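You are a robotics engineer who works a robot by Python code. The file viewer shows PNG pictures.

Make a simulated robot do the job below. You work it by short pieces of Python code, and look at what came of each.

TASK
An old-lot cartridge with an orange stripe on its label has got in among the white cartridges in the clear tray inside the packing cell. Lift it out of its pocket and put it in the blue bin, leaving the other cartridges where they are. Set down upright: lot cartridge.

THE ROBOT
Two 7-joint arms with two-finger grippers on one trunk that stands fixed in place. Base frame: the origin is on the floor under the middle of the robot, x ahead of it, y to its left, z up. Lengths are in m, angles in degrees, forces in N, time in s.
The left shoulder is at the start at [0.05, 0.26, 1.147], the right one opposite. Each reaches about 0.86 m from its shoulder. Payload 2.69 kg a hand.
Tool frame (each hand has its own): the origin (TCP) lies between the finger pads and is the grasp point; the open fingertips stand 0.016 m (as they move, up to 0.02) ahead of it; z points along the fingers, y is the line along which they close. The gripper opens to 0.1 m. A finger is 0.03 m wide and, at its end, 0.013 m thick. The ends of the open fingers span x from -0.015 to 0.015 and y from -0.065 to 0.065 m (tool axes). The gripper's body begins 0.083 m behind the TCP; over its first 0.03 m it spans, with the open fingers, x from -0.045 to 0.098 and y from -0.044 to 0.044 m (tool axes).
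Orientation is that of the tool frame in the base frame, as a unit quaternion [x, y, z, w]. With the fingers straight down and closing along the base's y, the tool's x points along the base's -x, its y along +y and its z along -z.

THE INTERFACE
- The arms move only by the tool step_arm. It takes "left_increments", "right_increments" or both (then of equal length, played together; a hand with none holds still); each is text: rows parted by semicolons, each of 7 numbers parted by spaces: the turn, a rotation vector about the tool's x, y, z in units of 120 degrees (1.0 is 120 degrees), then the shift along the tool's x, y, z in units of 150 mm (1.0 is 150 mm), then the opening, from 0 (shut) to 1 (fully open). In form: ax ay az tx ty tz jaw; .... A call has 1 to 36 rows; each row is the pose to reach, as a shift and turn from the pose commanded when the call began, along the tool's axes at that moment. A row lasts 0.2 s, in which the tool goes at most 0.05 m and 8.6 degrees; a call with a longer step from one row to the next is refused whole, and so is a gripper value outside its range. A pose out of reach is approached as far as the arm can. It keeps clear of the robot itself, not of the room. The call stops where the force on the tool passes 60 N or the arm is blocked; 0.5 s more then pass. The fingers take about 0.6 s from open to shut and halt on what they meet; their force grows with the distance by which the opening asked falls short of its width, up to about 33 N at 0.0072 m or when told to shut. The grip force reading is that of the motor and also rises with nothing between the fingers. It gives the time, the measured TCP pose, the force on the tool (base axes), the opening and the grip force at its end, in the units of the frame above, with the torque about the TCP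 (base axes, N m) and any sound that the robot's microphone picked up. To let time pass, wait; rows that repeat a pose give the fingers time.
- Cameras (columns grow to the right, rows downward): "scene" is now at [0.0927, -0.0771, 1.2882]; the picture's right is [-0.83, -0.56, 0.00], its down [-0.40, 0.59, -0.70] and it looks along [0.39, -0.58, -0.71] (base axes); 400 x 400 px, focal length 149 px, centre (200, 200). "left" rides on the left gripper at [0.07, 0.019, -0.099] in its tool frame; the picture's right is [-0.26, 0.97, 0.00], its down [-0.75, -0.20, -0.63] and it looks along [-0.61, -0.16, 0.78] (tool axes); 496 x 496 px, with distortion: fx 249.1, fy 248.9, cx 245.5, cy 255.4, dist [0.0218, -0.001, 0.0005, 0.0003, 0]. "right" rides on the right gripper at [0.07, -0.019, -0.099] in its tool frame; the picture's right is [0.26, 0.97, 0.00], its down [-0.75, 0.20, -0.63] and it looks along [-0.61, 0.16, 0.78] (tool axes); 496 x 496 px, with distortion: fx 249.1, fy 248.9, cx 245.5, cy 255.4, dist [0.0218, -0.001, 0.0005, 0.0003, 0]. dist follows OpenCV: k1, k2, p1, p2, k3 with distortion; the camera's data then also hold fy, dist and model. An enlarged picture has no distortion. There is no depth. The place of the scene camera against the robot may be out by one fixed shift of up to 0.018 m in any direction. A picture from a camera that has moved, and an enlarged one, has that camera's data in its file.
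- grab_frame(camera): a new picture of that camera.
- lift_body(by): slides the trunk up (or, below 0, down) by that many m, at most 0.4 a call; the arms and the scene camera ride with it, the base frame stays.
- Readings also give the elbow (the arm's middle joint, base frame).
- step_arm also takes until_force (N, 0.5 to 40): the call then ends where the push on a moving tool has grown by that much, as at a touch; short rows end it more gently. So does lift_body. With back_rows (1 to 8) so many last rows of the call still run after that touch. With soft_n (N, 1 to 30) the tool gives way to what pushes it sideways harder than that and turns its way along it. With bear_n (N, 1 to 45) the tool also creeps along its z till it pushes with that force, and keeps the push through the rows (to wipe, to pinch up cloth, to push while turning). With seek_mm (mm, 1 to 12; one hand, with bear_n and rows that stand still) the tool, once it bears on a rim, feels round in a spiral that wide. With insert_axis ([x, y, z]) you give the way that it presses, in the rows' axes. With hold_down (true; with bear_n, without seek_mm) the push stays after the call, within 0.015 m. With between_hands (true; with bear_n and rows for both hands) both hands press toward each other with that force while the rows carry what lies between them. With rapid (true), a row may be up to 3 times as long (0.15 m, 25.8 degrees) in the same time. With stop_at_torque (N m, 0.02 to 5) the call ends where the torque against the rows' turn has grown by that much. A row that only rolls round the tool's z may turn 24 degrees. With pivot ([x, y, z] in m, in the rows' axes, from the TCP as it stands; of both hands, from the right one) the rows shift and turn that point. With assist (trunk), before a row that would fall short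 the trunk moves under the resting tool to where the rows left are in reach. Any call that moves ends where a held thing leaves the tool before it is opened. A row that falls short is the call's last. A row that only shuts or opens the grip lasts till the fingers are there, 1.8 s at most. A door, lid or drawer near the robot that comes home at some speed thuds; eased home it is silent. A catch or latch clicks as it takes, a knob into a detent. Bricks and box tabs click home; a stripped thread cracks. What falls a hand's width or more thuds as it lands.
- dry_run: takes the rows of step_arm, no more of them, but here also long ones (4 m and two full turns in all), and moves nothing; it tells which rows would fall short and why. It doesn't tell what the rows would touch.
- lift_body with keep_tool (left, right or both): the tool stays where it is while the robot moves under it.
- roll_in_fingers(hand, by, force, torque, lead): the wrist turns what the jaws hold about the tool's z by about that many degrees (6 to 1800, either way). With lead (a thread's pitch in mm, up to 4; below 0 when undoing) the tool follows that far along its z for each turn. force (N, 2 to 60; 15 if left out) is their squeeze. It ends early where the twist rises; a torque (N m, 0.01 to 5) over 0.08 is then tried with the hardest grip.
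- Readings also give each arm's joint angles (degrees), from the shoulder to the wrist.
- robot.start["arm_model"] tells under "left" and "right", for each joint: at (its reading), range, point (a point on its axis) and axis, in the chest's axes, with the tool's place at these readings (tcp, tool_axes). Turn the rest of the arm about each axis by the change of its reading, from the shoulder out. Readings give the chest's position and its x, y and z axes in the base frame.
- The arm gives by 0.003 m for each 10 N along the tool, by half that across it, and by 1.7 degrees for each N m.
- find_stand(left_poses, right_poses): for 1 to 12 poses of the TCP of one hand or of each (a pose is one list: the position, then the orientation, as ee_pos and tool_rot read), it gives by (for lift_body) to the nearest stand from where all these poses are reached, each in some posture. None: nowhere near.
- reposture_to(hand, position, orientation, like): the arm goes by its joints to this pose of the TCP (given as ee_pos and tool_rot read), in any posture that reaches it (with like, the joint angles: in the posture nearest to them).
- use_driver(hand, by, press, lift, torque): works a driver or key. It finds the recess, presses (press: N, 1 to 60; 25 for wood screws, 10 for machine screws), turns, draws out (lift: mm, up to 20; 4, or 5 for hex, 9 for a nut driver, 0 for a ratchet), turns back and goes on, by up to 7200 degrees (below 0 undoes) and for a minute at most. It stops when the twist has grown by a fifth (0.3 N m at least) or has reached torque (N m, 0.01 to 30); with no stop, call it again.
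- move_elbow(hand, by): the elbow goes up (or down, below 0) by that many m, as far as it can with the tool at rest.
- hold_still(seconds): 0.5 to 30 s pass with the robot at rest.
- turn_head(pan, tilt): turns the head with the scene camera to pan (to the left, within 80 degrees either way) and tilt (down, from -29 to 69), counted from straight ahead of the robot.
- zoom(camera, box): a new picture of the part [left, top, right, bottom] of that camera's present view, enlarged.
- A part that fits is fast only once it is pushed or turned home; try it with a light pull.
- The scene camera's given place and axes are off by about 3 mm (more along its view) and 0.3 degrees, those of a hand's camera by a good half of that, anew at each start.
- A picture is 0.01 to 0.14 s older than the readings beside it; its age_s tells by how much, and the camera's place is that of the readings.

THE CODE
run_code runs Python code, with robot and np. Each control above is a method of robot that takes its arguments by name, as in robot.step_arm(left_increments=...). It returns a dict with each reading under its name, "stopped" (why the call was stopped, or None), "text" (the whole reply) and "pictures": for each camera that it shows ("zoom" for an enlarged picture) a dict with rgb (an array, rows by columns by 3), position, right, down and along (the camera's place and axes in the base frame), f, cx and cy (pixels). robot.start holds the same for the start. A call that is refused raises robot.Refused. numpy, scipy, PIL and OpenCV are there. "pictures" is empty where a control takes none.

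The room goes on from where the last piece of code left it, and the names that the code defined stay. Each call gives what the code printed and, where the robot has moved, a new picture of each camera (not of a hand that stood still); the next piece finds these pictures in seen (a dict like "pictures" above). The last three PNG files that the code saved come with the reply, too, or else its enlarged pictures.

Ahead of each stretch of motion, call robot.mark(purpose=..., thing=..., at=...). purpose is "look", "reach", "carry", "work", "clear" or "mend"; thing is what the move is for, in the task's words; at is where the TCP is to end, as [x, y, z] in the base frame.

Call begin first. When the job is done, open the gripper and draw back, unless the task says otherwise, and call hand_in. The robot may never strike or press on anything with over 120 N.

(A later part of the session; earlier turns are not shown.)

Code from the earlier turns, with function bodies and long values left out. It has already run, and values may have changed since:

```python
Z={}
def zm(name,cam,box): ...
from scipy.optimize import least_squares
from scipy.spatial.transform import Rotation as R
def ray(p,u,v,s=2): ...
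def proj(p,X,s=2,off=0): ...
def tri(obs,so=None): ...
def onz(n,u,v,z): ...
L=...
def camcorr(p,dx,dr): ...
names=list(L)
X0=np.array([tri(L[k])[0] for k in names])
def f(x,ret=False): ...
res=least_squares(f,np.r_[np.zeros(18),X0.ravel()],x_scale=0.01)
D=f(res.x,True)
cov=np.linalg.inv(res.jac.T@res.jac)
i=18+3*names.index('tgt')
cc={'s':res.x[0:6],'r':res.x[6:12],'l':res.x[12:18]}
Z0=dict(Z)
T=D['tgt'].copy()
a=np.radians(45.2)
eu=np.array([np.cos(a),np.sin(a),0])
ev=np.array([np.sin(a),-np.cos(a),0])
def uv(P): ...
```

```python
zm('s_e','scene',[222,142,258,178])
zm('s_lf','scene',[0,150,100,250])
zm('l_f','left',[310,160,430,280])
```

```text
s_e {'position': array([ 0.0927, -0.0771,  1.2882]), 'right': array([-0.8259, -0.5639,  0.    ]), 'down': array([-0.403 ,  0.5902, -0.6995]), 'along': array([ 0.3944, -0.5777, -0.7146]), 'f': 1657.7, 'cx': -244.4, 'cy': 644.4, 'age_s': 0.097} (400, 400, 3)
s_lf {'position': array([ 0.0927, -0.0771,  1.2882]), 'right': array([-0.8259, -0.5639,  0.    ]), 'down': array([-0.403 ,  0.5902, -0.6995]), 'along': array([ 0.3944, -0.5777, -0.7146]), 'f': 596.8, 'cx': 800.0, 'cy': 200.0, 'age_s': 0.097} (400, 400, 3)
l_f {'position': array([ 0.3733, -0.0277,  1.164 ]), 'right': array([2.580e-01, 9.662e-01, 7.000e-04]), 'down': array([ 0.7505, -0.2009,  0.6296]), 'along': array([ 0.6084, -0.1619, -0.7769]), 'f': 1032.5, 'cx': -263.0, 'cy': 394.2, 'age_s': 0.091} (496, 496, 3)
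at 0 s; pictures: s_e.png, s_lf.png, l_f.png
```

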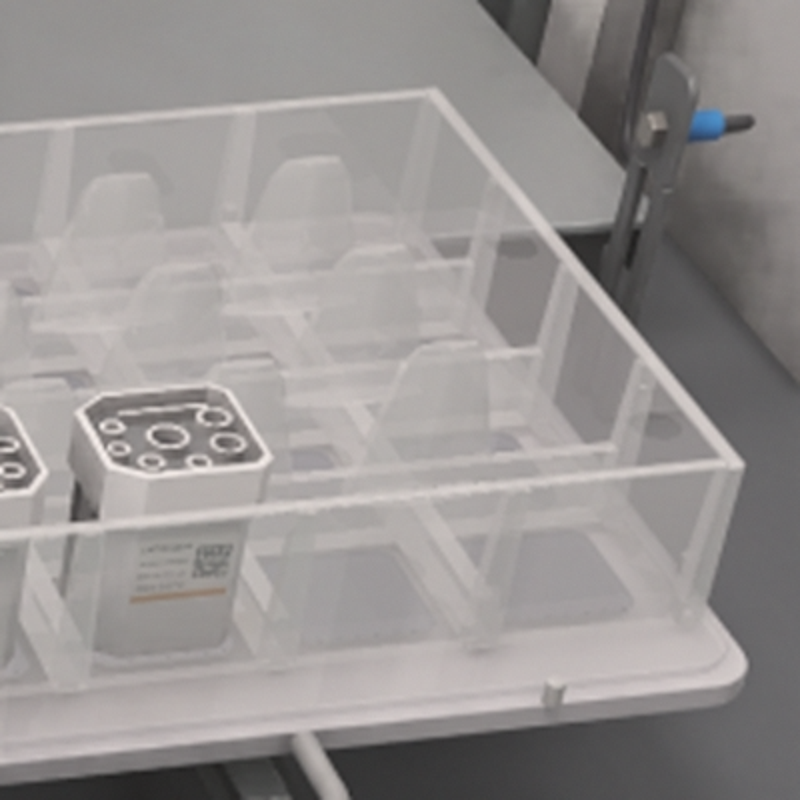

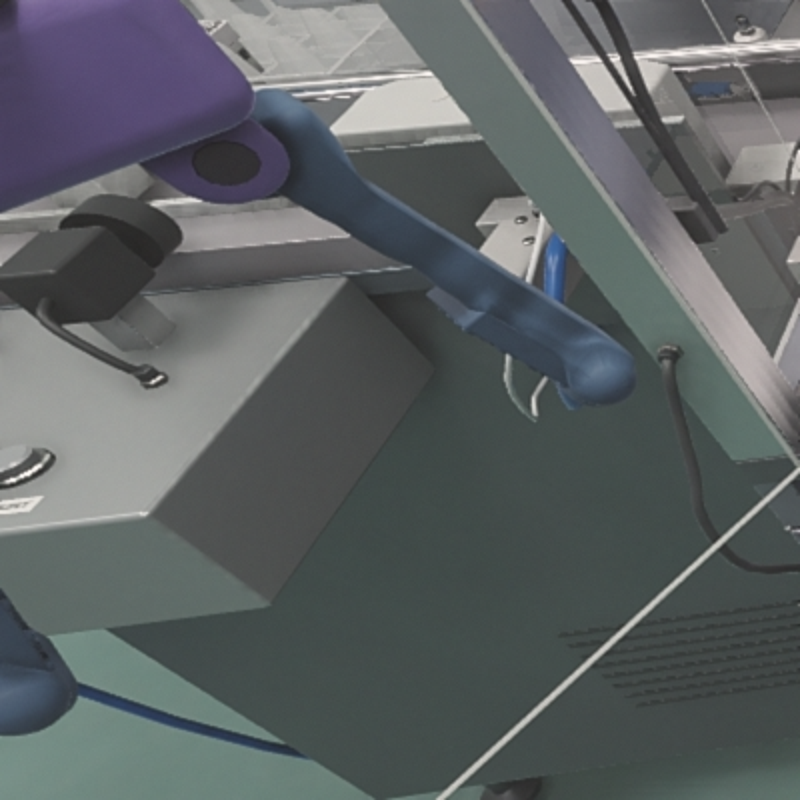

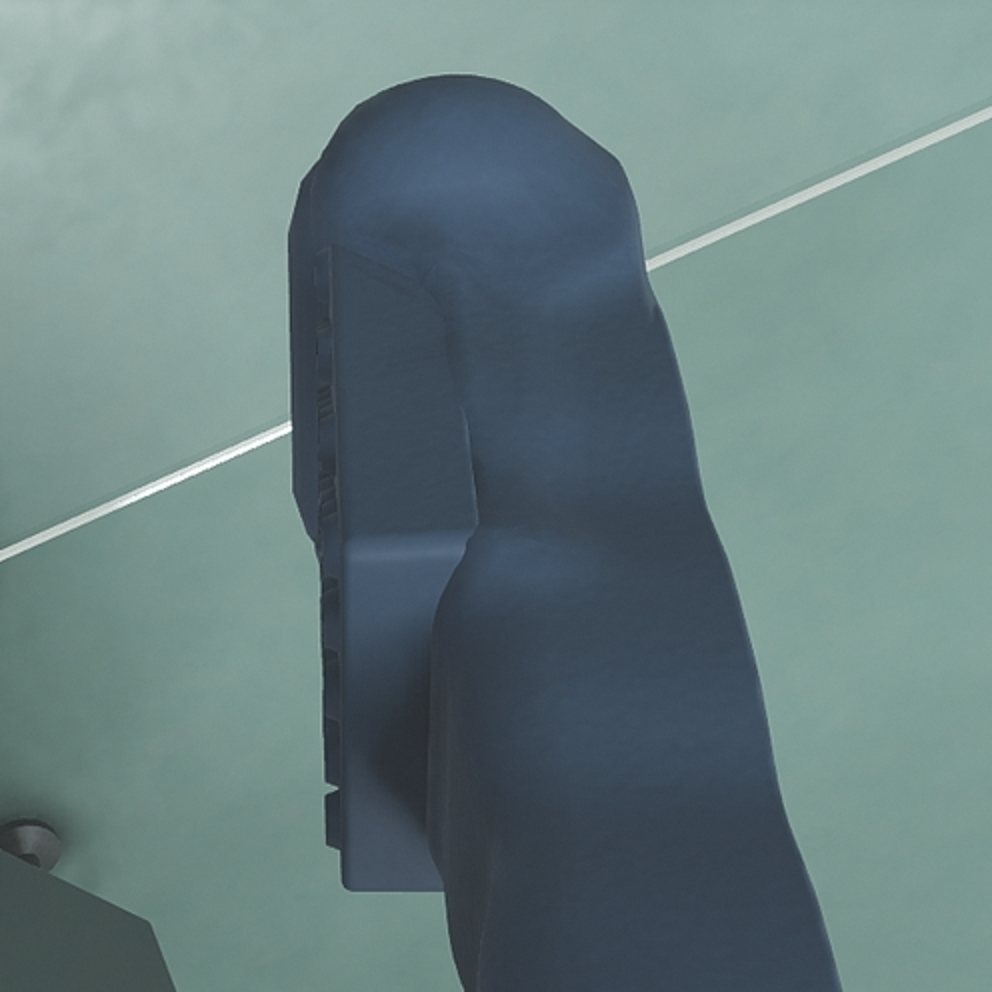

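```python
zm('s_r','scene',[220,0,400,180])
zm('s_top','scene',[80,0,260,180])
zm('r_low','right',[130,300,330,496])
def Rdown(xhead):
    a=np.radians(xhead); x=np.array([np.cos(a),np.sin(a),0]); z=np.array([0,0,-1.]); return R.from_matrix(np.stack([x,np.cross(z,x),z],1))
cmd={'p':np.array(robot.start['right_ee_pos']),'R':R.from_quat(robot.start['right_tool_rot'])}
def rows(poses):
    out=[]
    for p,Rr,j in poses:
        rv=(cmd['R'].inv()*Rr).as_rotvec(degrees=True)/120
        t=cmd['R'].inv().apply(np.asarray(p)-cmd['p'])/0.15
        out.append(' '.join('%.5f'%v for v in [*rv,*t,j]))
    return '; '.join(out)
C=T-0.0018*eu+0.0015*ev
Rg=Rdown(135.2)
P=[([C[0],C[1],0.96],Rg,.44),([C[0],C[1],0.889],Rg,.44),([C[0],C[1],1.0],Rg,.4),([0.48,-0.6,1.05],Rdown(110),.4),([0.63,-0.475,1.04],Rdown(85),.4),([0.63,-0.475,0.89],Rdown(85),.4)]
print(robot.dry_run(right_increments=rows(P))['text'])
# finger geometry in tool axes
Rt=cmd['R']
def tray(n,u,v):
    o,d=ray(Z[n],u,v); return Rt.inv().apply(o-cmd['p']),Rt.inv().apply(d)
def onx(n,u,v,x):
    o,d=tray(n,u,v); return (o+d*(x-o[0])/d[0]).round(4)
def ftri(a,b):
    o1,d1=tray('r_f1',*a);o2,d2=tray('r_f2',*b);m=np.array([1,-1,1]);o1=o1*m;d1=d1*m
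    t=np.linalg.lstsq(np.stack([d1,-d2],1),o2-o1,rcond=None)[0]; return (o1+d1*t[0]).round(4),(o2+d2*t[1]).round(4)
print(ftri((500,545),(475,543)),ftri((498,857),(272,825)),ftri((513,262),(447,248)),ftri((375,530),(578,578)),ftri((540,200),(435,160)),ftri((553,247),(385,212)))
```

```text
s_r {'position': array([ 0.0927, -0.0771,  1.2882]), 'right': array([-0.8259, -0.5639,  0.    ]), 'down': array([-0.403 ,  0.5902, -0.6995]), 'along': array([ 0.3944, -0.5777, -0.7146]), 'f': 331.5, 'cx': -44.4, 'cy': 444.4, 'age_s': 0.097} (400, 400, 3)
s_top {'position': array([ 0.0927, -0.0771,  1.2882]), 'right': array([-0.8259, -0.5639,  0.    ]), 'down': array([-0.403 ,  0.5902, -0.6995]), 'along': array([ 0.3944, -0.5777, -0.7146]), 'f': 331.5, 'cx': 266.7, 'cy': 444.4, 'age_s': 0.097} (400, 400, 3)
r_low {'position': array([ 0.2189, -0.4444,  1.2283]), 'right': array([-2.598e-01,  9.657e-01, -9.000e-04]), 'down': array([0.7495, 0.2022, 0.6304]), 'along': array([ 0.6089,  0.1631, -0.7763]), 'f': 620.6, 'cx': 286.1, 'cy': -101.4, 'age_s': 0.106} (496, 496, 3)
every row is in reach
(array([ 0.0077,  0.0444, -0.0208]), array([ 0.0078,  0.0444, -0.0207])) (array([-0.0147,  0.0448, -0.0203]), array([-0.0146,  0.0448, -0.0202])) (array([0.0071, 0.053 , 0.0078]), array([0.0069, 0.053 , 0.0077])) (array([ 0.0072,  0.0503, -0.0209]), array([ 0.0072,  0.0503, -0.0209])) (array([0.0083, 0.0534, 0.014 ]), array([0.0089, 0.0534, 0.0143])) (array([0.0041, 0.0531, 0.0159]), array([0.0038, 0.0531, 0.0157]))
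at 0 s; pictures: scene, s_r.png, s_top.png, r_low.png
```

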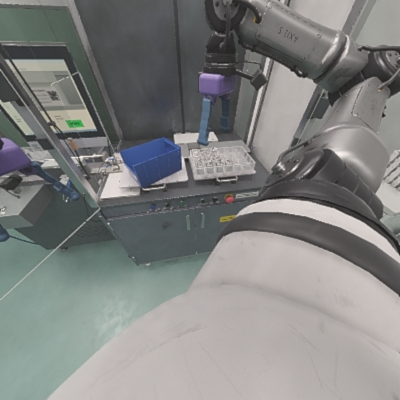

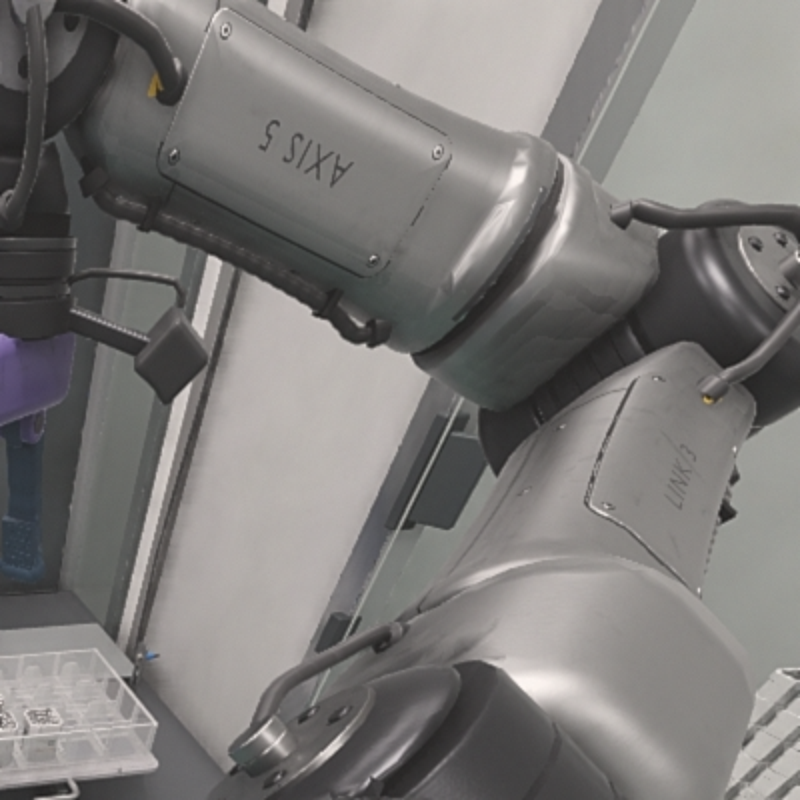

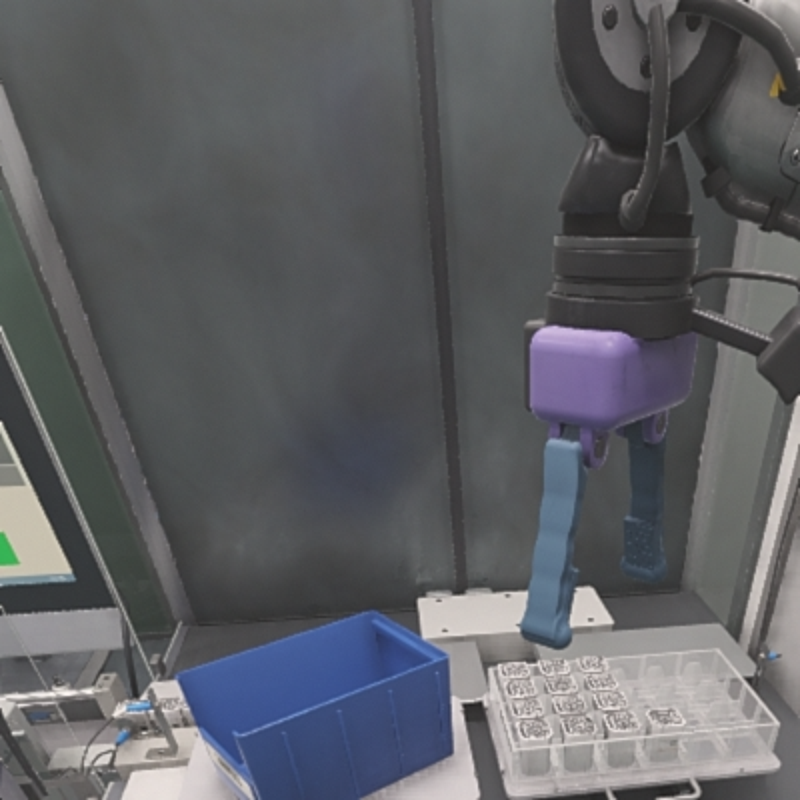

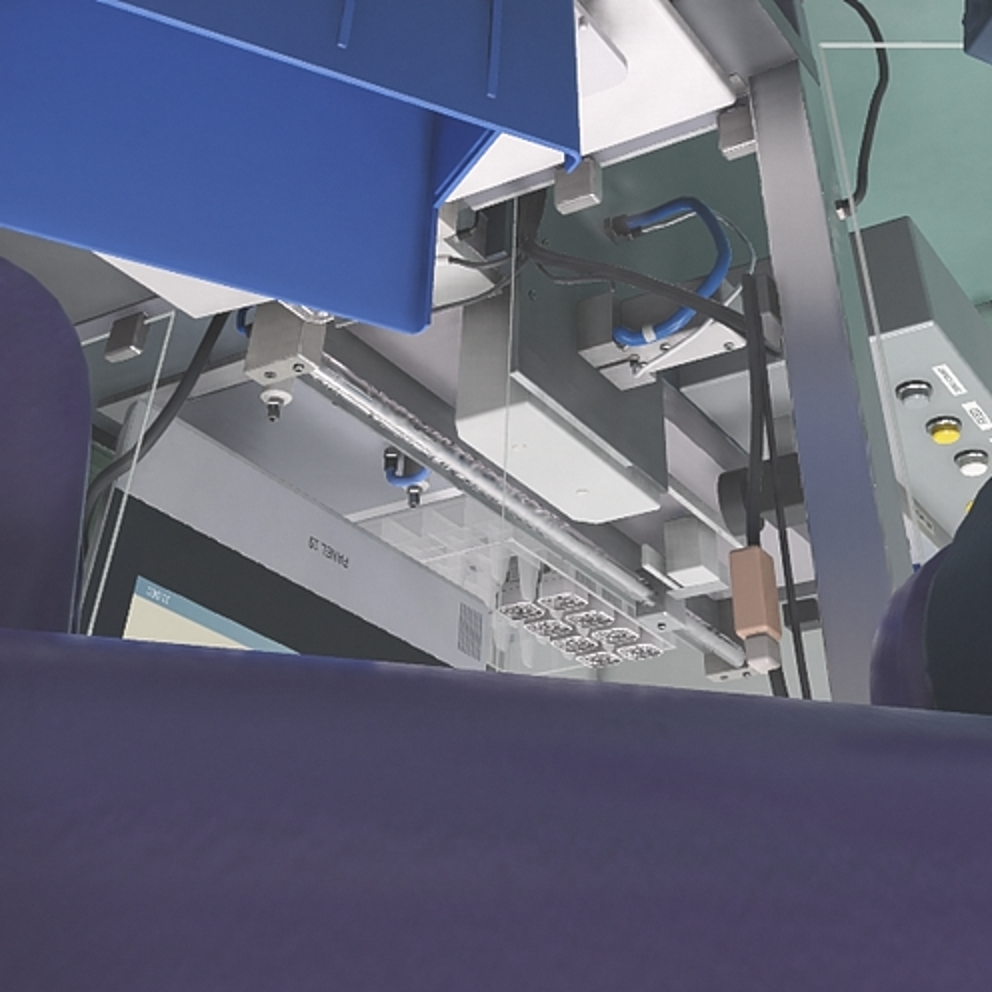

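```python
from scipy.spatial.transform import Slerp
from math import comb
def ease(t): return 0.5-0.5*np.cos(np.pi*t)
def bez(ctrl,n):
    ctrl=np.array(ctrl,float);k=len(ctrl)-1;t=np.linspace(0,1,400)[:,None]
    B=sum(comb(k,i)*t**i*(1-t)**(k-i)*ctrl[i] for i in range(k+1))
    s=np.r_[0,np.cumsum(np.linalg.norm(np.diff(B,axis=0),axis=1))];s/=s[-1]
    e=ease(np.arange(1,n+1)/n)
    return np.stack([np.interp(e,s,B[:,i]) for i in range(3)],1),e
def go(poses,**kw):
    r=robot.step_arm(right_increments=rows(poses),**kw)
    if r['stopped'] is None:
        cmd['p']=np.array(poses[-1][0],float);cmd['R']=poses[-1][1]
    else:
        cmd['p']=np.array(r['right_ee_pos']);cmd['R']=R.from_quat(r['right_tool_rot'])
    cmd['j']=poses[-1][2]
    print('\n'.join(l for l in r['text'].split('\n') if not l.startswith('left')),'\nstopped',r['stopped'])
    return r
pre=np.array([C[0],C[1],0.935])
pts,e=bez([cmd['p'],[pre[0],pre[1],1.06],pre],13)
sl=Slerp([0,1],R.concatenate([cmd['R'],Rg]))
poses=[(p,sl(min(1,s/0.92)),1-(1-0.44)*min(1,s/0.85)) for p,s in zip(pts,e)]
d=robot.dry_run(right_increments=rows(poses))['text'];print(d)
if 'every row is in reach' in d:
    robot.mark(purpose='reach',thing='old-lot cartridge with the orange stripe',at=[float(v) for v in pre])
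    r=go(poses)
```

```text
every row is in reach
time: 3.1
right_ee_pos: [0.3397, -0.6996, 0.9346]
right_tool_rot: [0.382, 0.924, 0.001, -0.001]
right_contact_force: [0.4, 0.7, -0.6]
right_moment: [-0.01, 0.02, 0.0]
right_gripper_width: 0.044
right_gripper_force: 0.1
right_joint angles: [29.3, 99.2, -40.9, 78.9, -79.8, 80.7, -152.3]
right_elbow: [0.0408, -0.5908, 1.1874]
right joints allow a turn about the tool's z of: [360.0, -20.0]
trunk travel left (down, up): [-0.205, 0.118]
chest position: [-0.0004, 0.0004, 1.1471]
chest axes: [[1.0, 0.0, 0.0], [0.0, 1.0, 0.0], [0.0, 0.0, 1.0]]
head pan, tilt: [-55.7, 45.6] 
stopped None
at 3 s; pictures: scene, right
```

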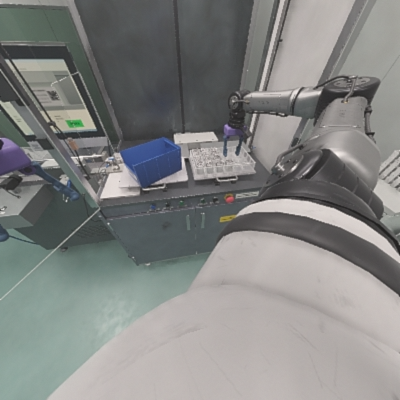

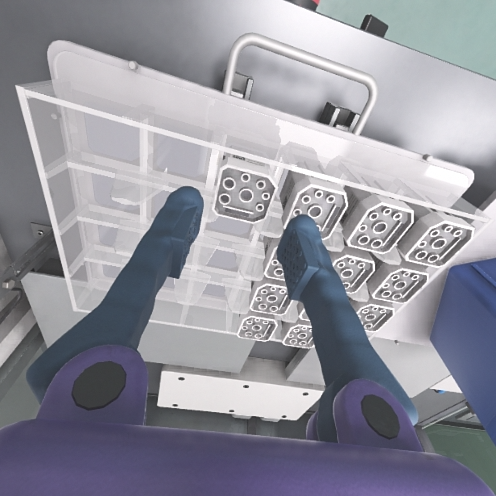

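```python
r1=r
zm('h_c','right',[200,130,360,290])
zm('h_f','right',[150,150,350,350])
zm('s2_c','scene',[210,135,250,175])
```

```text
h_c {'position': array([ 0.2777, -0.6642,  1.0348]), 'right': array([4.982e-01, 8.671e-01, 2.000e-04]), 'down': array([ 0.674 , -0.3874,  0.629 ]), 'along': array([ 0.5455, -0.3132, -0.7774]), 'f': 774.8, 'cx': 141.5, 'cy': 388.4, 'age_s': 0.105} (496, 496, 3)
h_f {'position': array([ 0.2777, -0.6642,  1.0348]), 'right': array([4.982e-01, 8.671e-01, 2.000e-04]), 'down': array([ 0.674 , -0.3874,  0.629 ]), 'along': array([ 0.5455, -0.3132, -0.7774]), 'f': 619.3, 'cx': 236.9, 'cy': 261.4, 'age_s': 0.105} (496, 496, 3)
s2_c {'position': array([ 0.0927, -0.0771,  1.288 ]), 'right': array([-0.8259, -0.5639,  0.    ]), 'down': array([-0.4029,  0.5902, -0.6995]), 'along': array([ 0.3945, -0.5777, -0.7146]), 'f': 1492.0, 'cx': -100.0, 'cy': 650.0, 'age_s': 0.096} (400, 400, 3)
at 3 s; pictures: h_c.png, h_f.png, s2_c.png
```

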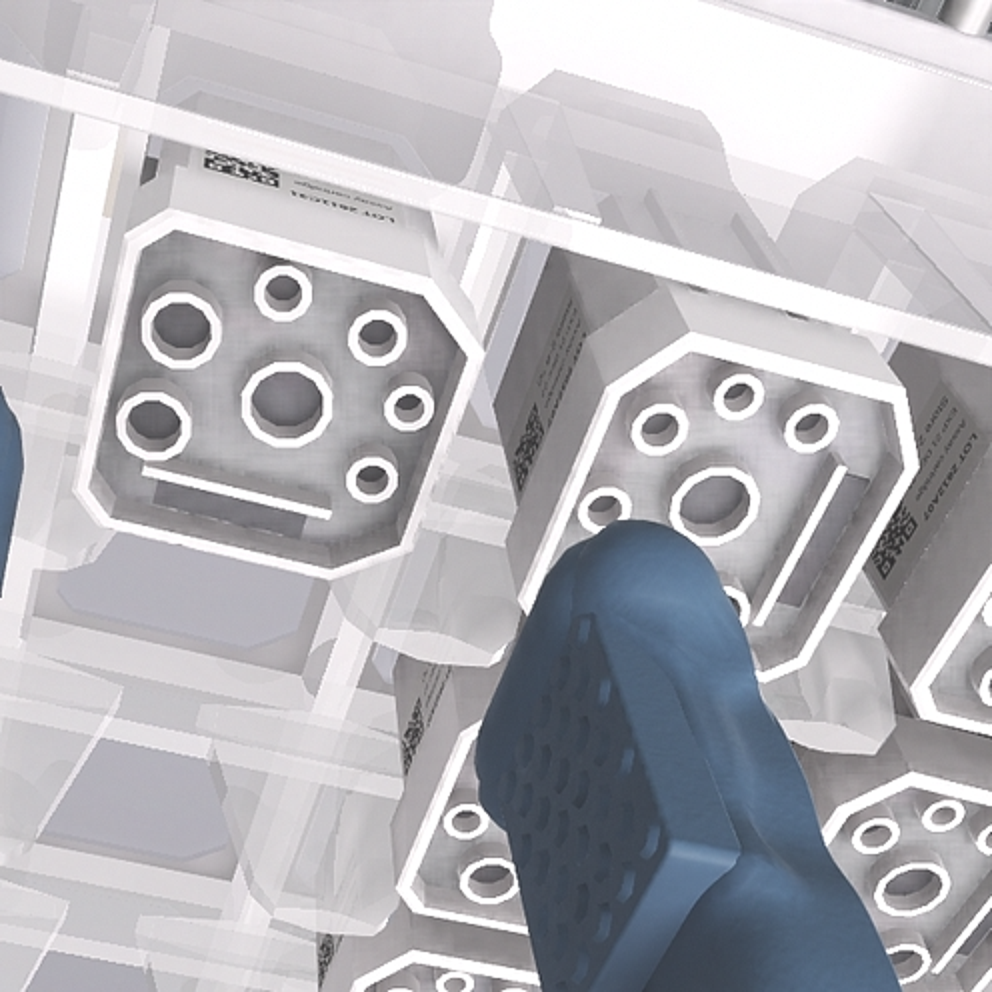

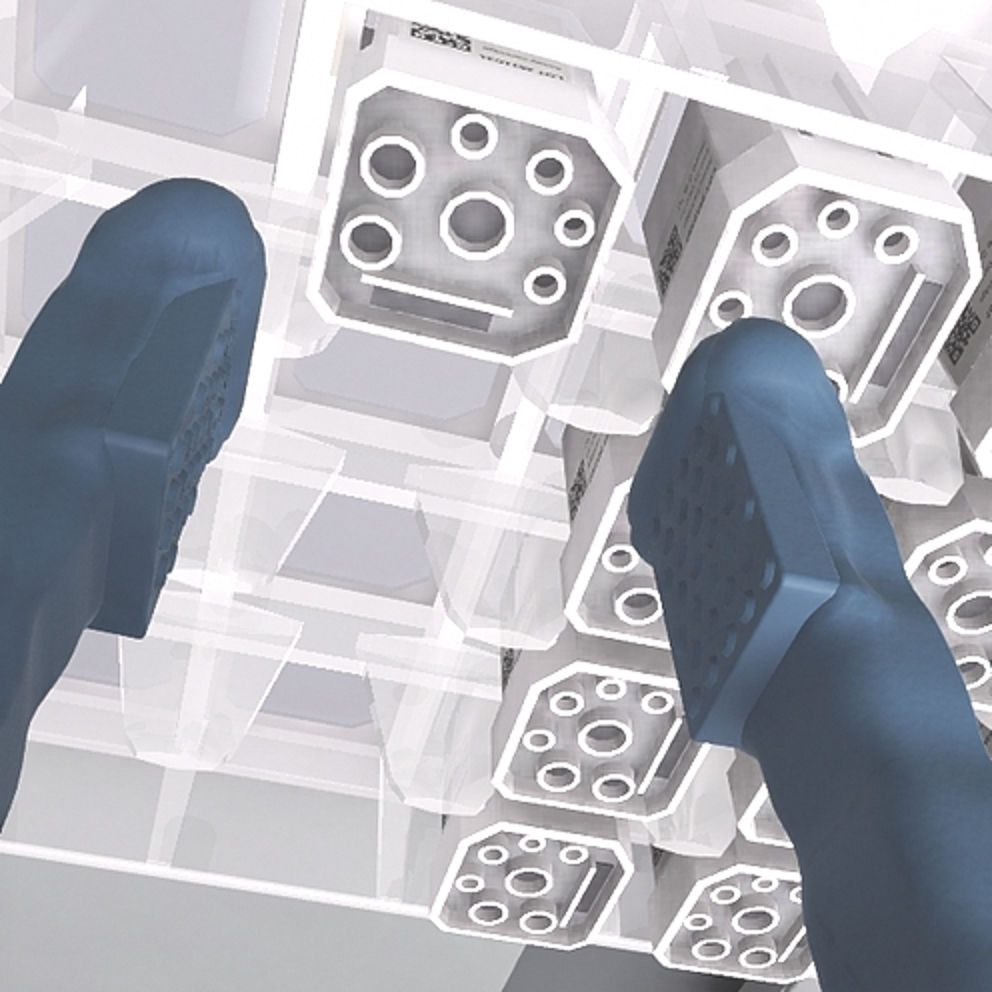

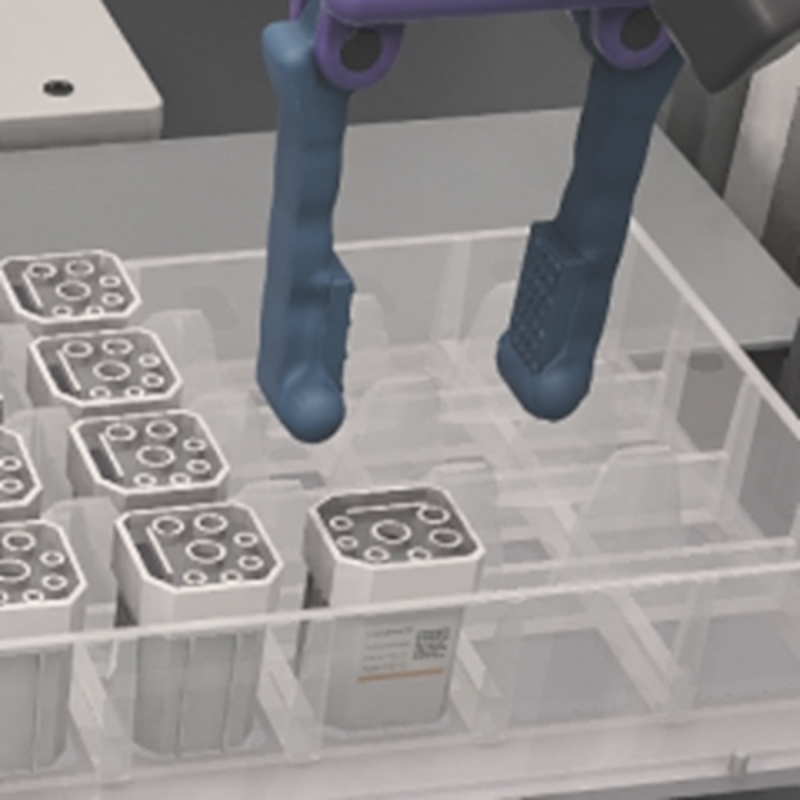

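```python
for n in ('h_c','h_f','s2_c','r_f1','r_f2','s_f','s_e','l_f','r_low'): Z0[n]=Z[n]
L['tgt']+= [('h_c',287,404),('s2_c',390,531)]
L['nb']+= [('h_c',715,506),('s2_c',205,550)]
L['nb2_r4']+=[('h_f',756,917)]
L['nb_r3']=[('h_f',604,736),('r_t',58,582),('s_c',94,95)]
L['t1']=[('h_c',283,293),('r_c',171,371),('s_c',506,341)]
L['t2']=[('h_c',377,337),('r_c',266,492),('s_c',448,342)]
L['t3']=[('h_c',408,408),('r_c',283,585),('s_c',409,325)]
L['t4']=[('h_c',371,480),('r_c',217,623),('s_c',401,299)]
L['n1']=[('h_c',737,396),('r_c',654,840),('s_c',255,371)]
L['n2']=[('h_c',659,430),('r_c',562,810),('s_c',280,351)]
names=list(L)
X0=np.array([D.get(k,T) for k in names])
poseA=(np.array(robot.start['right_ee_pos']),R.from_quat(robot.start['right_tool_rot']))
poseB=(np.array(r1['right_ee_pos']),R.from_quat(r1['right_tool_rot']))
for nm,ps in (('r_c',poseA),('h_c',poseB)):
    print(ps[1].inv().apply(Z0[nm]['position']-ps[0]).round(4), ps[1].inv().apply(Z0[nm]['along']).round(4))
def cam(n,x):
    k=n[0]
    if k=='s': return camcorr(Z0[n],x[0:3],x[3:6])
    if k=='l': return camcorr(Z0[n],x[12:15],x[15:18])
    Rr=(poseA if k=='r' else poseB)[1]
    return camcorr(Z0[n],Rr.apply(x[6:9]),Rr.apply(x[9:12]))
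# pad upper corners: params (half width, yA,zA,yB,zB)
FO=[('A','r_f1',1,-1,500,545),('A','r_f1',-1,-1,498,857),('A','r_f2',1,1,475,543),('A','r_f2',-1,1,272,825),
('B','h_f',1,-1,167,447),('B','h_f',-1,-1,143,637),('B','h_f',1,1,783,578),('B','h_f',-1,1,694,740),
('B','s2_c',1,-1,560,259),('B','s2_c',-1,-1,535,223),('B','s2_c',1,1,354,281),
('A','s_f',1,-1,544,333),('A','s_f',-1,-1,442,317),('A','s_f',1,1,294,484)]
def f2(x,ret=False):
    X=x[23:].reshape(-1,3); r=[]; cs={n:cam(n,x) for n in Z0}
    for k,P in zip(names,X):
        for n,u,v in L[k]: r+=list((proj(cs[n],P)-[u,v])/2.0)
    w,yA,zA,yB,zB=x[18:23]
    for ps,n,sx,sy,u,v in FO:
        p,Rr=poseA if ps=='A' else poseB
        P=p+Rr.apply([sx*w,sy*(yA if ps=='A' else yB),zA if ps=='A' else zB])
        r+=list((proj(cs[n],P)-[u,v])/4.0)
    r+=list(x[0:3]/0.009)+list(x[3:6]/np.radians(0.25))
    for h in (6,12): r+=list(x[h:h+3]/0.0015)+list(x[h+3:h+6]/np.radians(0.15))
    Dd=dict(zip(names,X))
    return Dd if ret else np.array(r)
res2=least_squares(f2,np.r_[res.x[:18],0.011,0.044,-0.021,0.022,-0.015,X0.ravel()],x_scale=0.01)
print(res2.cost);print(res2.x[:18].reshape(3,6).round(4),res2.x[18:23].round(4))
D2=f2(res2.x,True)
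for k in D2: print(k,D2[k].round(4))
print(res2.fun[-18-28:].round(1))
for n in Z0: Z[n]=cam(n,res2.x)
def tl(P): return poseB[1].inv().apply(P-poseB[0]).round(4)
zt=D2['tgt'][2]
print('outline')
O=[onz('h_c',*p,zt) for p in [(125,238),(170,209),(431,277),(485,352),(409,554),(332,579),(103,529),(74,492)]]
for P in O: print(uv(P),tl(P))
print('r_c outline')
for p in [(60,194),(340,480),(383,594),(238,727),(128,685)]: print(uv(onz('r_c',*p,zt)))
print('nb')
for p in [(608,386),(691,333),(520,604),(905,389),(920,468)]: P=onz('h_c',*p,zt);print(uv(P),tl(P))
print(uv(poseB[0]))
```

```text
[ 0.0692 -0.0179 -0.0999] [-0.6092  0.1619  0.7763]
[ 0.0692 -0.0186 -0.1   ] [-0.6094  0.1626  0.776 ]
27.79963694559999
[[ 0.0012  0.0083 -0.0049  0.0004  0.0065 -0.0018]
 [ 0.0004  0.001   0.0013 -0.0018  0.0064  0.0036]
 [ 0.0005 -0.0003  0.0015 -0.0014 -0.0012  0.0006]] [ 0.0105  0.043  -0.0217  0.0256 -0.021 ]
rib1t [ 0.5799 -0.3773  0.9428]
rib2t [ 0.566  -0.4337  0.943 ]
rib3t [ 0.5512 -0.4899  0.9439]
rib4t [ 0.5384 -0.5466  0.9434]
rib1b [ 0.5794 -0.3765  0.8407]
rib2b [ 0.5662 -0.4337  0.8394]
rib3b [ 0.552  -0.4903  0.8399]
blue [ 0.5534 -0.3423  0.7305]
green [ 0.4545 -0.4397  0.7318]
tgt [ 0.3404 -0.6982  0.8815]
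nb [ 0.3741 -0.6633  0.882 ]
nb2 [ 0.4086 -0.6271  0.8831]
nb_r2 [ 0.4063 -0.6953  0.8825]
nb2_r4 [ 0.5056 -0.7256  0.8818]
pin1 [ 0.4047 -0.5723  0.8333]
pin2 [ 0.4998 -0.476   0.8352]
strL [ 0.3357 -0.6808  0.8493]
strR [ 0.3198 -0.6972  0.8489]
nb_r3 [ 0.4385 -0.728   0.8815]
t1 [ 0.3298 -0.6925  0.8816]
t2 [ 0.3386 -0.6865  0.8816]
t3 [ 0.3472 -0.6873  0.8815]
t4 [ 0.3526 -0.6947  0.8814]
n1 [ 0.3632 -0.6568  0.8816]
n2 [ 0.3626 -0.6653  0.8817]
[-2.1  0.7 -0.4  0.3 -1.5 -0.5 -0.5 -0.5  1.8  0.3  1.2  0.4  2.2 -0.5
  1.4 -0.3  0.9  0.6 -0.9 -0.7 -0.5 -0.2 -0.8  0.9 -0.4 -0.5  0.8 -0.2
  0.1  0.9 -0.5  0.1  1.5 -0.4  0.2  0.7  0.9 -0.7  2.4  1.4  0.3 -0.2
  1.  -0.5 -0.5  0.2]
outline
[-0.0206 -0.0145  0.8815] [ 0.0134 -0.0185  0.0531]
[-0.0169 -0.0184  0.8815] [ 0.0172 -0.0148  0.0531]
[ 0.0097 -0.0184  0.8815] [0.0173 0.0118 0.0531]
[ 0.0175 -0.0123  0.8815] [0.0112 0.0197 0.0531]
[0.0172 0.0125 0.8815] [-0.0135  0.0194  0.0531]
[0.0097 0.0178 0.8815] [-0.0189  0.0119  0.053 ]
[-0.0167  0.018   0.8815] [-0.0191 -0.0145  0.053 ]
[-0.0206  0.0143  0.8815] [-0.0154 -0.0185  0.053 ]
r_c outline
[-0.0173 -0.018   0.8815]
[ 0.0093 -0.0179  0.8815]
[ 0.0172 -0.012   0.8815]
[0.017  0.012  0.8815]
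[0.0092 0.0177 0.8815]
nb
[ 0.0312 -0.012   0.8815] [0.011  0.0334 0.0531]
[ 0.0373 -0.0196  0.8815] [0.0185 0.0394 0.0532]
[0.0316 0.0156 0.8815] [-0.0166  0.0338  0.0531]
[ 0.0615 -0.0196  0.8815] [0.0186 0.0636 0.0532]
[ 0.0676 -0.0117  0.8815] [0.0108 0.0697 0.0532]
[-0.0022 -0.001   0.9346]
at 3 s; pictures: none, as the robot has not moved
```

```python
def trayB(n,u,v,ps=None):
    ps=ps or poseB
    o,d=ray(Z[n],u,v); return ps[1].inv().apply(o-ps[0]),ps[1].inv().apply(d)
def onax(n,u,v,ax,val,ps=None):
    o,d=trayB(n,u,v,ps); return (o+d*(val-o[ax])/d[ax]).round(4)
print('-y finger')
for p in [(266,255),(255,215),(190,178),(103,213),(75,265),(238,400)]: print(p,onax('h_f',*p,2,0.0125))
print('+y finger')
for p in [(630,505),(680,365),(705,338),(765,318),(820,355),(845,400)]: print(p,onax('h_f',*p,2,0.0125))
print('scene tips')
for p in [(313,442),(345,412),(282,415),(552,420),(590,385),(520,392)]: print(p,onax('s2_c',*p,0,0.008))
print('pivots',onax('s2_c',358,50,0,0.014),onax('s2_c',638,28,0,0.014))
# post between target and neighbour
print(uv(tri([('h_c',440,643),('s_c',305,246)])[0]))
for z in (0.868,0.872,0.876): print([uv(onz('h_c',*p,z)) for p in [(378,630),(410,620),(505,650),(485,666)]])
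for z in (0.872,0.875,0.878):
    print(z,[uv(onz('h_c',*p,z))[1] for p in [(300,162),(600,243)]],[uv(onz('s_c',*p,z))[1] for p in [(400,417)]])
```

```text
-y finger
(266, 255) [ 0.0106 -0.0229  0.0125]
(255, 215) [ 0.0145 -0.0245  0.0125]
(190, 178) [ 0.0166 -0.031   0.0125]
(103, 213) [ 0.011  -0.0387  0.0125]
(75, 265) [ 0.0047 -0.0409  0.0125]
(238, 400) [-0.007  -0.0231  0.0125]
+y finger
(630, 505) [-0.0098  0.022   0.0125]
(680, 365) [0.0091 0.0209 0.0125]
(705, 338) [0.0128 0.0222 0.0125]
(765, 318) [0.0166 0.0273 0.0125]
(820, 355) [0.014  0.0345 0.0125]
(845, 400) [0.0095 0.0395 0.0125]
scene tips
(313, 442) [0.008  0.0285 0.0211]
(345, 412) [0.008  0.0215 0.0139]
(282, 415) [0.008  0.0373 0.0131]
(552, 420) [ 0.008  -0.032   0.0213]
(590, 385) [ 0.008  -0.04    0.0129]
(520, 392) [ 0.008  -0.0223  0.013 ]
pivots [ 0.014   0.0334 -0.076 ] [ 0.014  -0.0304 -0.0761]
[0.0239 0.0218 0.8839]
[array([0.02  , 0.0314, 0.868 ]), array([0.0235, 0.029 , 0.868 ]), array([0.0367, 0.0303, 0.868 ]), array([0.0351, 0.0333, 0.868 ])]
[array([0.0191, 0.029 , 0.872 ]), array([0.0225, 0.0266, 0.872 ]), array([0.0354, 0.0278, 0.872 ]), array([0.0337, 0.0308, 0.872 ])]
[array([0.0181, 0.0265, 0.876 ]), array([0.0214, 0.0242, 0.876 ]), array([0.034 , 0.0254, 0.876 ]), array([0.0324, 0.0282, 0.876 ])]
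0.872 [np.float64(-0.0231), np.float64(-0.0231)] [np.float64(-0.0198)]
0.875 [np.float64(-0.0239), np.float64(-0.0239)] [np.float64(-0.0241)]
0.878 [np.float64(-0.0248), np.float64(-0.0248)] [np.float64(-0.0285)]
at 3 s; pictures: none, as the robot has not moved
```

```python
def line(dp,n,j0,j1):
    e=ease(np.arange(1,n+1)/n)
    return [(cmd['p']+np.asarray(dp)*s,cmd['R'],j0+(j1-j0)*s) for s in e]
dp=-0.0006*eu+np.array([0,0,-0.030])
robot.mark(purpose='reach',thing='old-lot cartridge with the orange stripe',at=[0.3393,-0.7000,0.887])
r2=go(line(dp,4,0.408,0.408))
poseC=(np.array(r2['right_ee_pos']),R.from_quat(r2['right_tool_rot']));print(uv(poseC[0]))
def zc(name,camn,box,ps):
    p=zm(name,camn,box);x=res2.x
    Z[name]=camcorr(p,x[0:3],x[3:6]) if camn=='scene' else camcorr(p,ps[1].apply(x[6:9]),ps[1].apply(x[9:12]))
zc('g_c','right',[160,150,360,350],poseC)
zc('s3_c','scene',[212,143,242,173],poseC)
```

```text
time: 4.2
right_ee_pos: [0.3402, -0.6995, 0.9047]
right_tool_rot: [0.382, 0.924, 0.001, -0.001]
right_contact_force: [0.5, -0.1, -0.5]
right_moment: [0.0, 0.0, 0.03]
right_gripper_width: 0.0409
right_gripper_force: 0.1
right_joint angles: [27.9, 98.0, -43.6, 78.6, -79.7, 76.5, -152.5]
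right_elbow: [0.0498, -0.5909, 1.1843]
right joints allow a turn about the tool's z of: [320.0, -20.0]
trunk travel left (down, up): [-0.205, 0.118]
chest position: [-0.0004, 0.0004, 1.1471]
chest axes: [[1.0, 0.0, 0.0], [0.0, 1.0, 0.0], [0.0, 0.0, 1.0]]
head pan, tilt: [-55.7, 45.6] 
stopped None
[-1.800e-03 -7.000e-04  9.047e-01]
g_c {'position': array([ 0.2778, -0.6626,  1.0057]), 'right': array([0.4996, 0.8662, 0.0014]), 'down': array([ 0.6742, -0.3899,  0.6271]), 'along': array([ 0.5438, -0.3124, -0.7789]), 'f': 619.3, 'cx': 212.3, 'cy': 261.4, 'age_s': 0.115} (496, 496, 3)
s3_c {'position': array([ 0.0927, -0.0771,  1.288 ]), 'right': array([-0.8258, -0.5639,  0.    ]), 'down': array([-0.403 ,  0.5902, -0.6995]), 'along': array([ 0.3945, -0.5777, -0.7146]), 'f': 1989.3, 'cx': -160.0, 'cy': 760.0, 'age_s': 0.105} (400, 400, 3)
at 4 s; pictures: scene, right, g_c.png, s3_c.png
```

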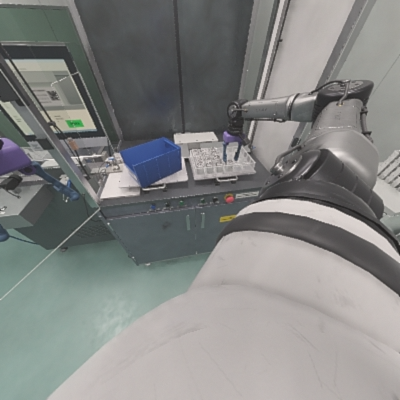

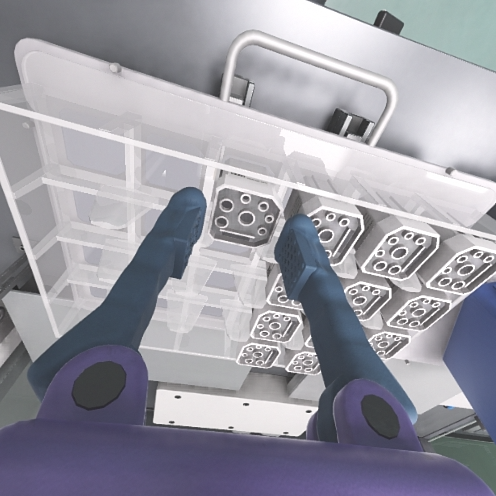

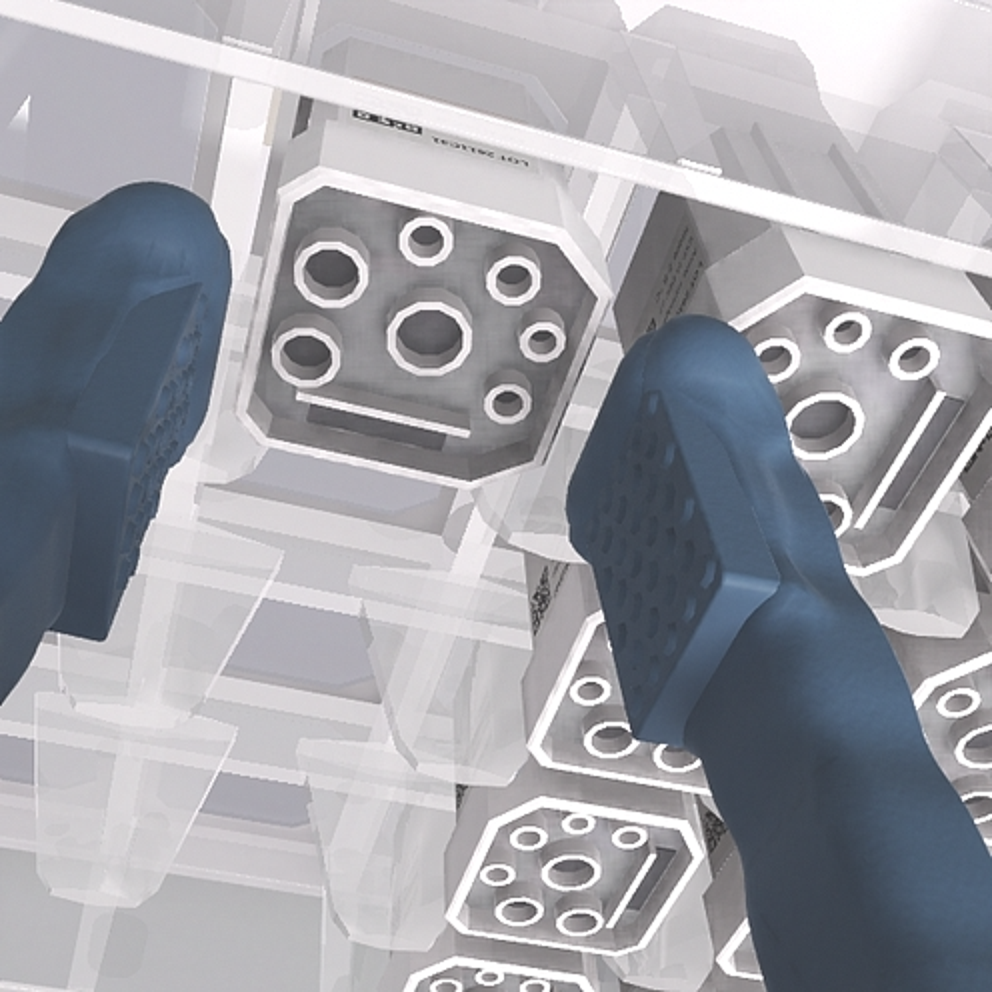

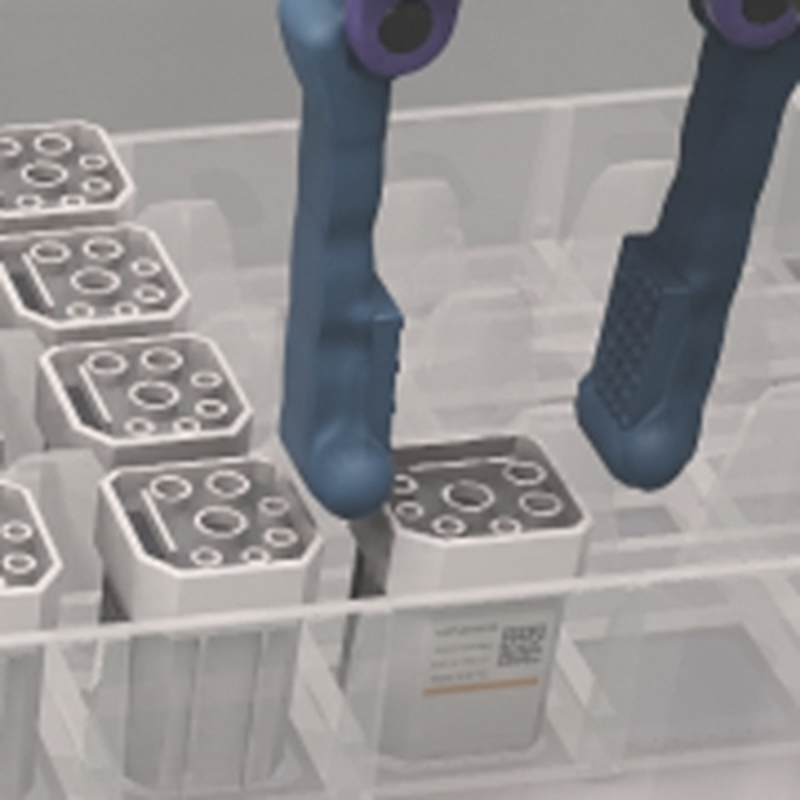

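```python
def tl(P,ps): return ps[1].inv().apply(P-ps[0]).round(4)
print(tri([('g_c',429,339),('h_c',287,404),('r_c',138,477)]))
for zz in (0.8815,):
  for p in [(278,190),(321,168),(566,230),(613,299),(542,465),(472,488),(262,444),(236,411),(806,277),(730,322),(597,614),(528,749)]:
    P=onz('g_c',*p,zz);print(p,uv(P),tl(P,poseC))
for p in [(232,260),(205,380),(568,495),(620,360)]: print(p,onax('g_c',*p,2,0.0135,poseC))
print('scene')
for p in [(393,480),(307,482),(350,520),(610,452),(697,445),(645,491)]: print(p,onax('s3_c',*p,0,0.008,poseC))
for p in [(388,527),(324,538),(594,516)]: P=onz('s3_c',*p,0.8815);print(p,uv(P),tl(P,poseC))
print(tl(Z['g_c']['position'],poseC))
```

```text
(array([ 0.33979365, -0.69702795,  0.88287776]), array([ 5.14485549e-05, -8.69119606e-04,  2.72345111e-04,  1.07815212e-04,
        7.49605417e-04, -1.27959248e-04, -1.59263767e-04,  1.19514189e-04,
       -1.44385863e-04]))
(278, 190) [-0.0193 -0.016   0.8815] [ 0.0152 -0.0176  0.0232]
(321, 168) [-0.0155 -0.0195  0.8815] [ 0.0187 -0.0138  0.0232]
(566, 230) [ 0.0112 -0.0193  0.8815] [0.0185 0.0129 0.0233]
(613, 299) [ 0.0189 -0.0127  0.8815] [0.012  0.0206 0.0233]
(542, 465) [0.0183 0.0108 0.8815] [-0.0115  0.0201  0.0232]
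(472, 488) [0.011  0.0164 0.8815] [-0.0171  0.0128  0.0232]
(262, 444) [-0.0154  0.0163  0.8815] [-0.0171 -0.0136  0.0231]
(236, 411) [-0.0192  0.0124  0.8815] [-0.0131 -0.0174  0.0231]
(806, 277) [ 0.0385 -0.0206  0.8815] [0.0199 0.0402 0.0233]
(730, 322) [ 0.0327 -0.0133  0.8815] [0.0126 0.0344 0.0233]
(597, 614) [0.0332 0.0326 0.8815] [-0.0332  0.035   0.0232]
(528, 749) [0.0324 0.0609 0.8815] [-0.0615  0.0343  0.0231]
(232, 260) [ 0.0112 -0.0207  0.0135]
(205, 380) [-0.0034 -0.0212  0.0135]
(568, 495) [-0.0083  0.0214  0.0135]
(620, 360) [0.0101 0.0209 0.0135]
scene
(393, 480) [0.008  0.0195 0.0135]
(307, 482) [0.008  0.0362 0.0121]
(350, 520) [0.008  0.0267 0.021 ]
(610, 452) [ 0.008  -0.0224  0.0121]
(697, 445) [ 0.008  -0.0395  0.0124]
(645, 491) [ 0.008  -0.0309  0.0212]
(388, 527) [ 0.0174 -0.0089  0.8815] [0.0082 0.0192 0.0232]
(324, 538) [ 0.0303 -0.0103  0.8815] [0.0097 0.032  0.0233]
(594, 516) [-0.0217 -0.0123  0.8815] [ 0.0115 -0.0199  0.0232]
[ 0.0709 -0.0168 -0.0995]
at 4 s; pictures: none, as the robot has not moved
```

```python
p0=cmd['p'].copy()
poses=[(p0-0.0009*eu+[0,0,-dz],cmd['R'],0.408) for dz in (0.002,0.005,0.008,0.011,0.014,0.0165,0.0175)]
r3=go(poses,until_force=4)
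poseD=(np.array(r3['right_ee_pos']),R.from_quat(r3['right_tool_rot']));print(uv(poseD[0]))
zc('g2_c','right',[160,150,360,350],poseD)
zc('s4_c','scene',[212,143,242,173],poseD)
```

```text
time: 5.7
right_ee_pos: [0.3397, -0.7022, 0.9002]
right_tool_rot: [0.382, 0.924, 0.001, -0.001]
right_contact_force: [0.4, -0.1, 0.2]
right_moment: [0.05, -0.01, -0.01]
right_gripper_width: 0.0409
right_gripper_force: 0.1
right_joint angles: [27.5, 97.6, -44.0, 78.2, -79.7, 75.7, -152.7]
right_elbow: [0.0477, -0.5894, 1.1792]
right joints allow a turn about the tool's z of: [320.0, -20.0]
trunk travel left (down, up): [-0.205, 0.118]
chest position: [-0.0004, 0.0005, 1.147]
chest axes: [[1.0, 0.0, 0.0], [0.0, 1.0, -0.0001], [0.0, 0.0001, 1.0]]
head pan, tilt: [-55.7, 45.6]
stopped in row 5 (right hand): the force on the tool changed by as much as was asked; the commanded pose now lies on the row's line, as far along as the tool got 
stopped stopped in row 5 (right hand): the force on the tool changed by as much as was asked; the commanded pose now lies on the row's line, as far along as the tool got
[-4.000e-03  9.000e-04  9.002e-01]
g2_c {'position': array([ 0.2784, -0.6662,  0.9994]), 'right': array([5.003e-01, 8.658e-01, 5.000e-04]), 'down': array([ 0.6735, -0.3895,  0.6282]), 'along': array([ 0.5442, -0.314 , -0.778 ]), 'f': 619.3, 'cx': 212.3, 'cy': 261.4, 'age_s': 0.097} (496, 496, 3)
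s4_c {'position': array([ 0.0927, -0.077 ,  1.288 ]), 'right': array([-0.8258, -0.5639,  0.    ]), 'down': array([-0.4029,  0.5901, -0.6996]), 'along': array([ 0.3945, -0.5778, -0.7145]), 'f': 1989.3, 'cx': -160.0, 'cy': 760.0, 'age_s': 0.121} (400, 400, 3)
at 6 s; pictures: scene, right, g2_c.png, s4_c.png
```

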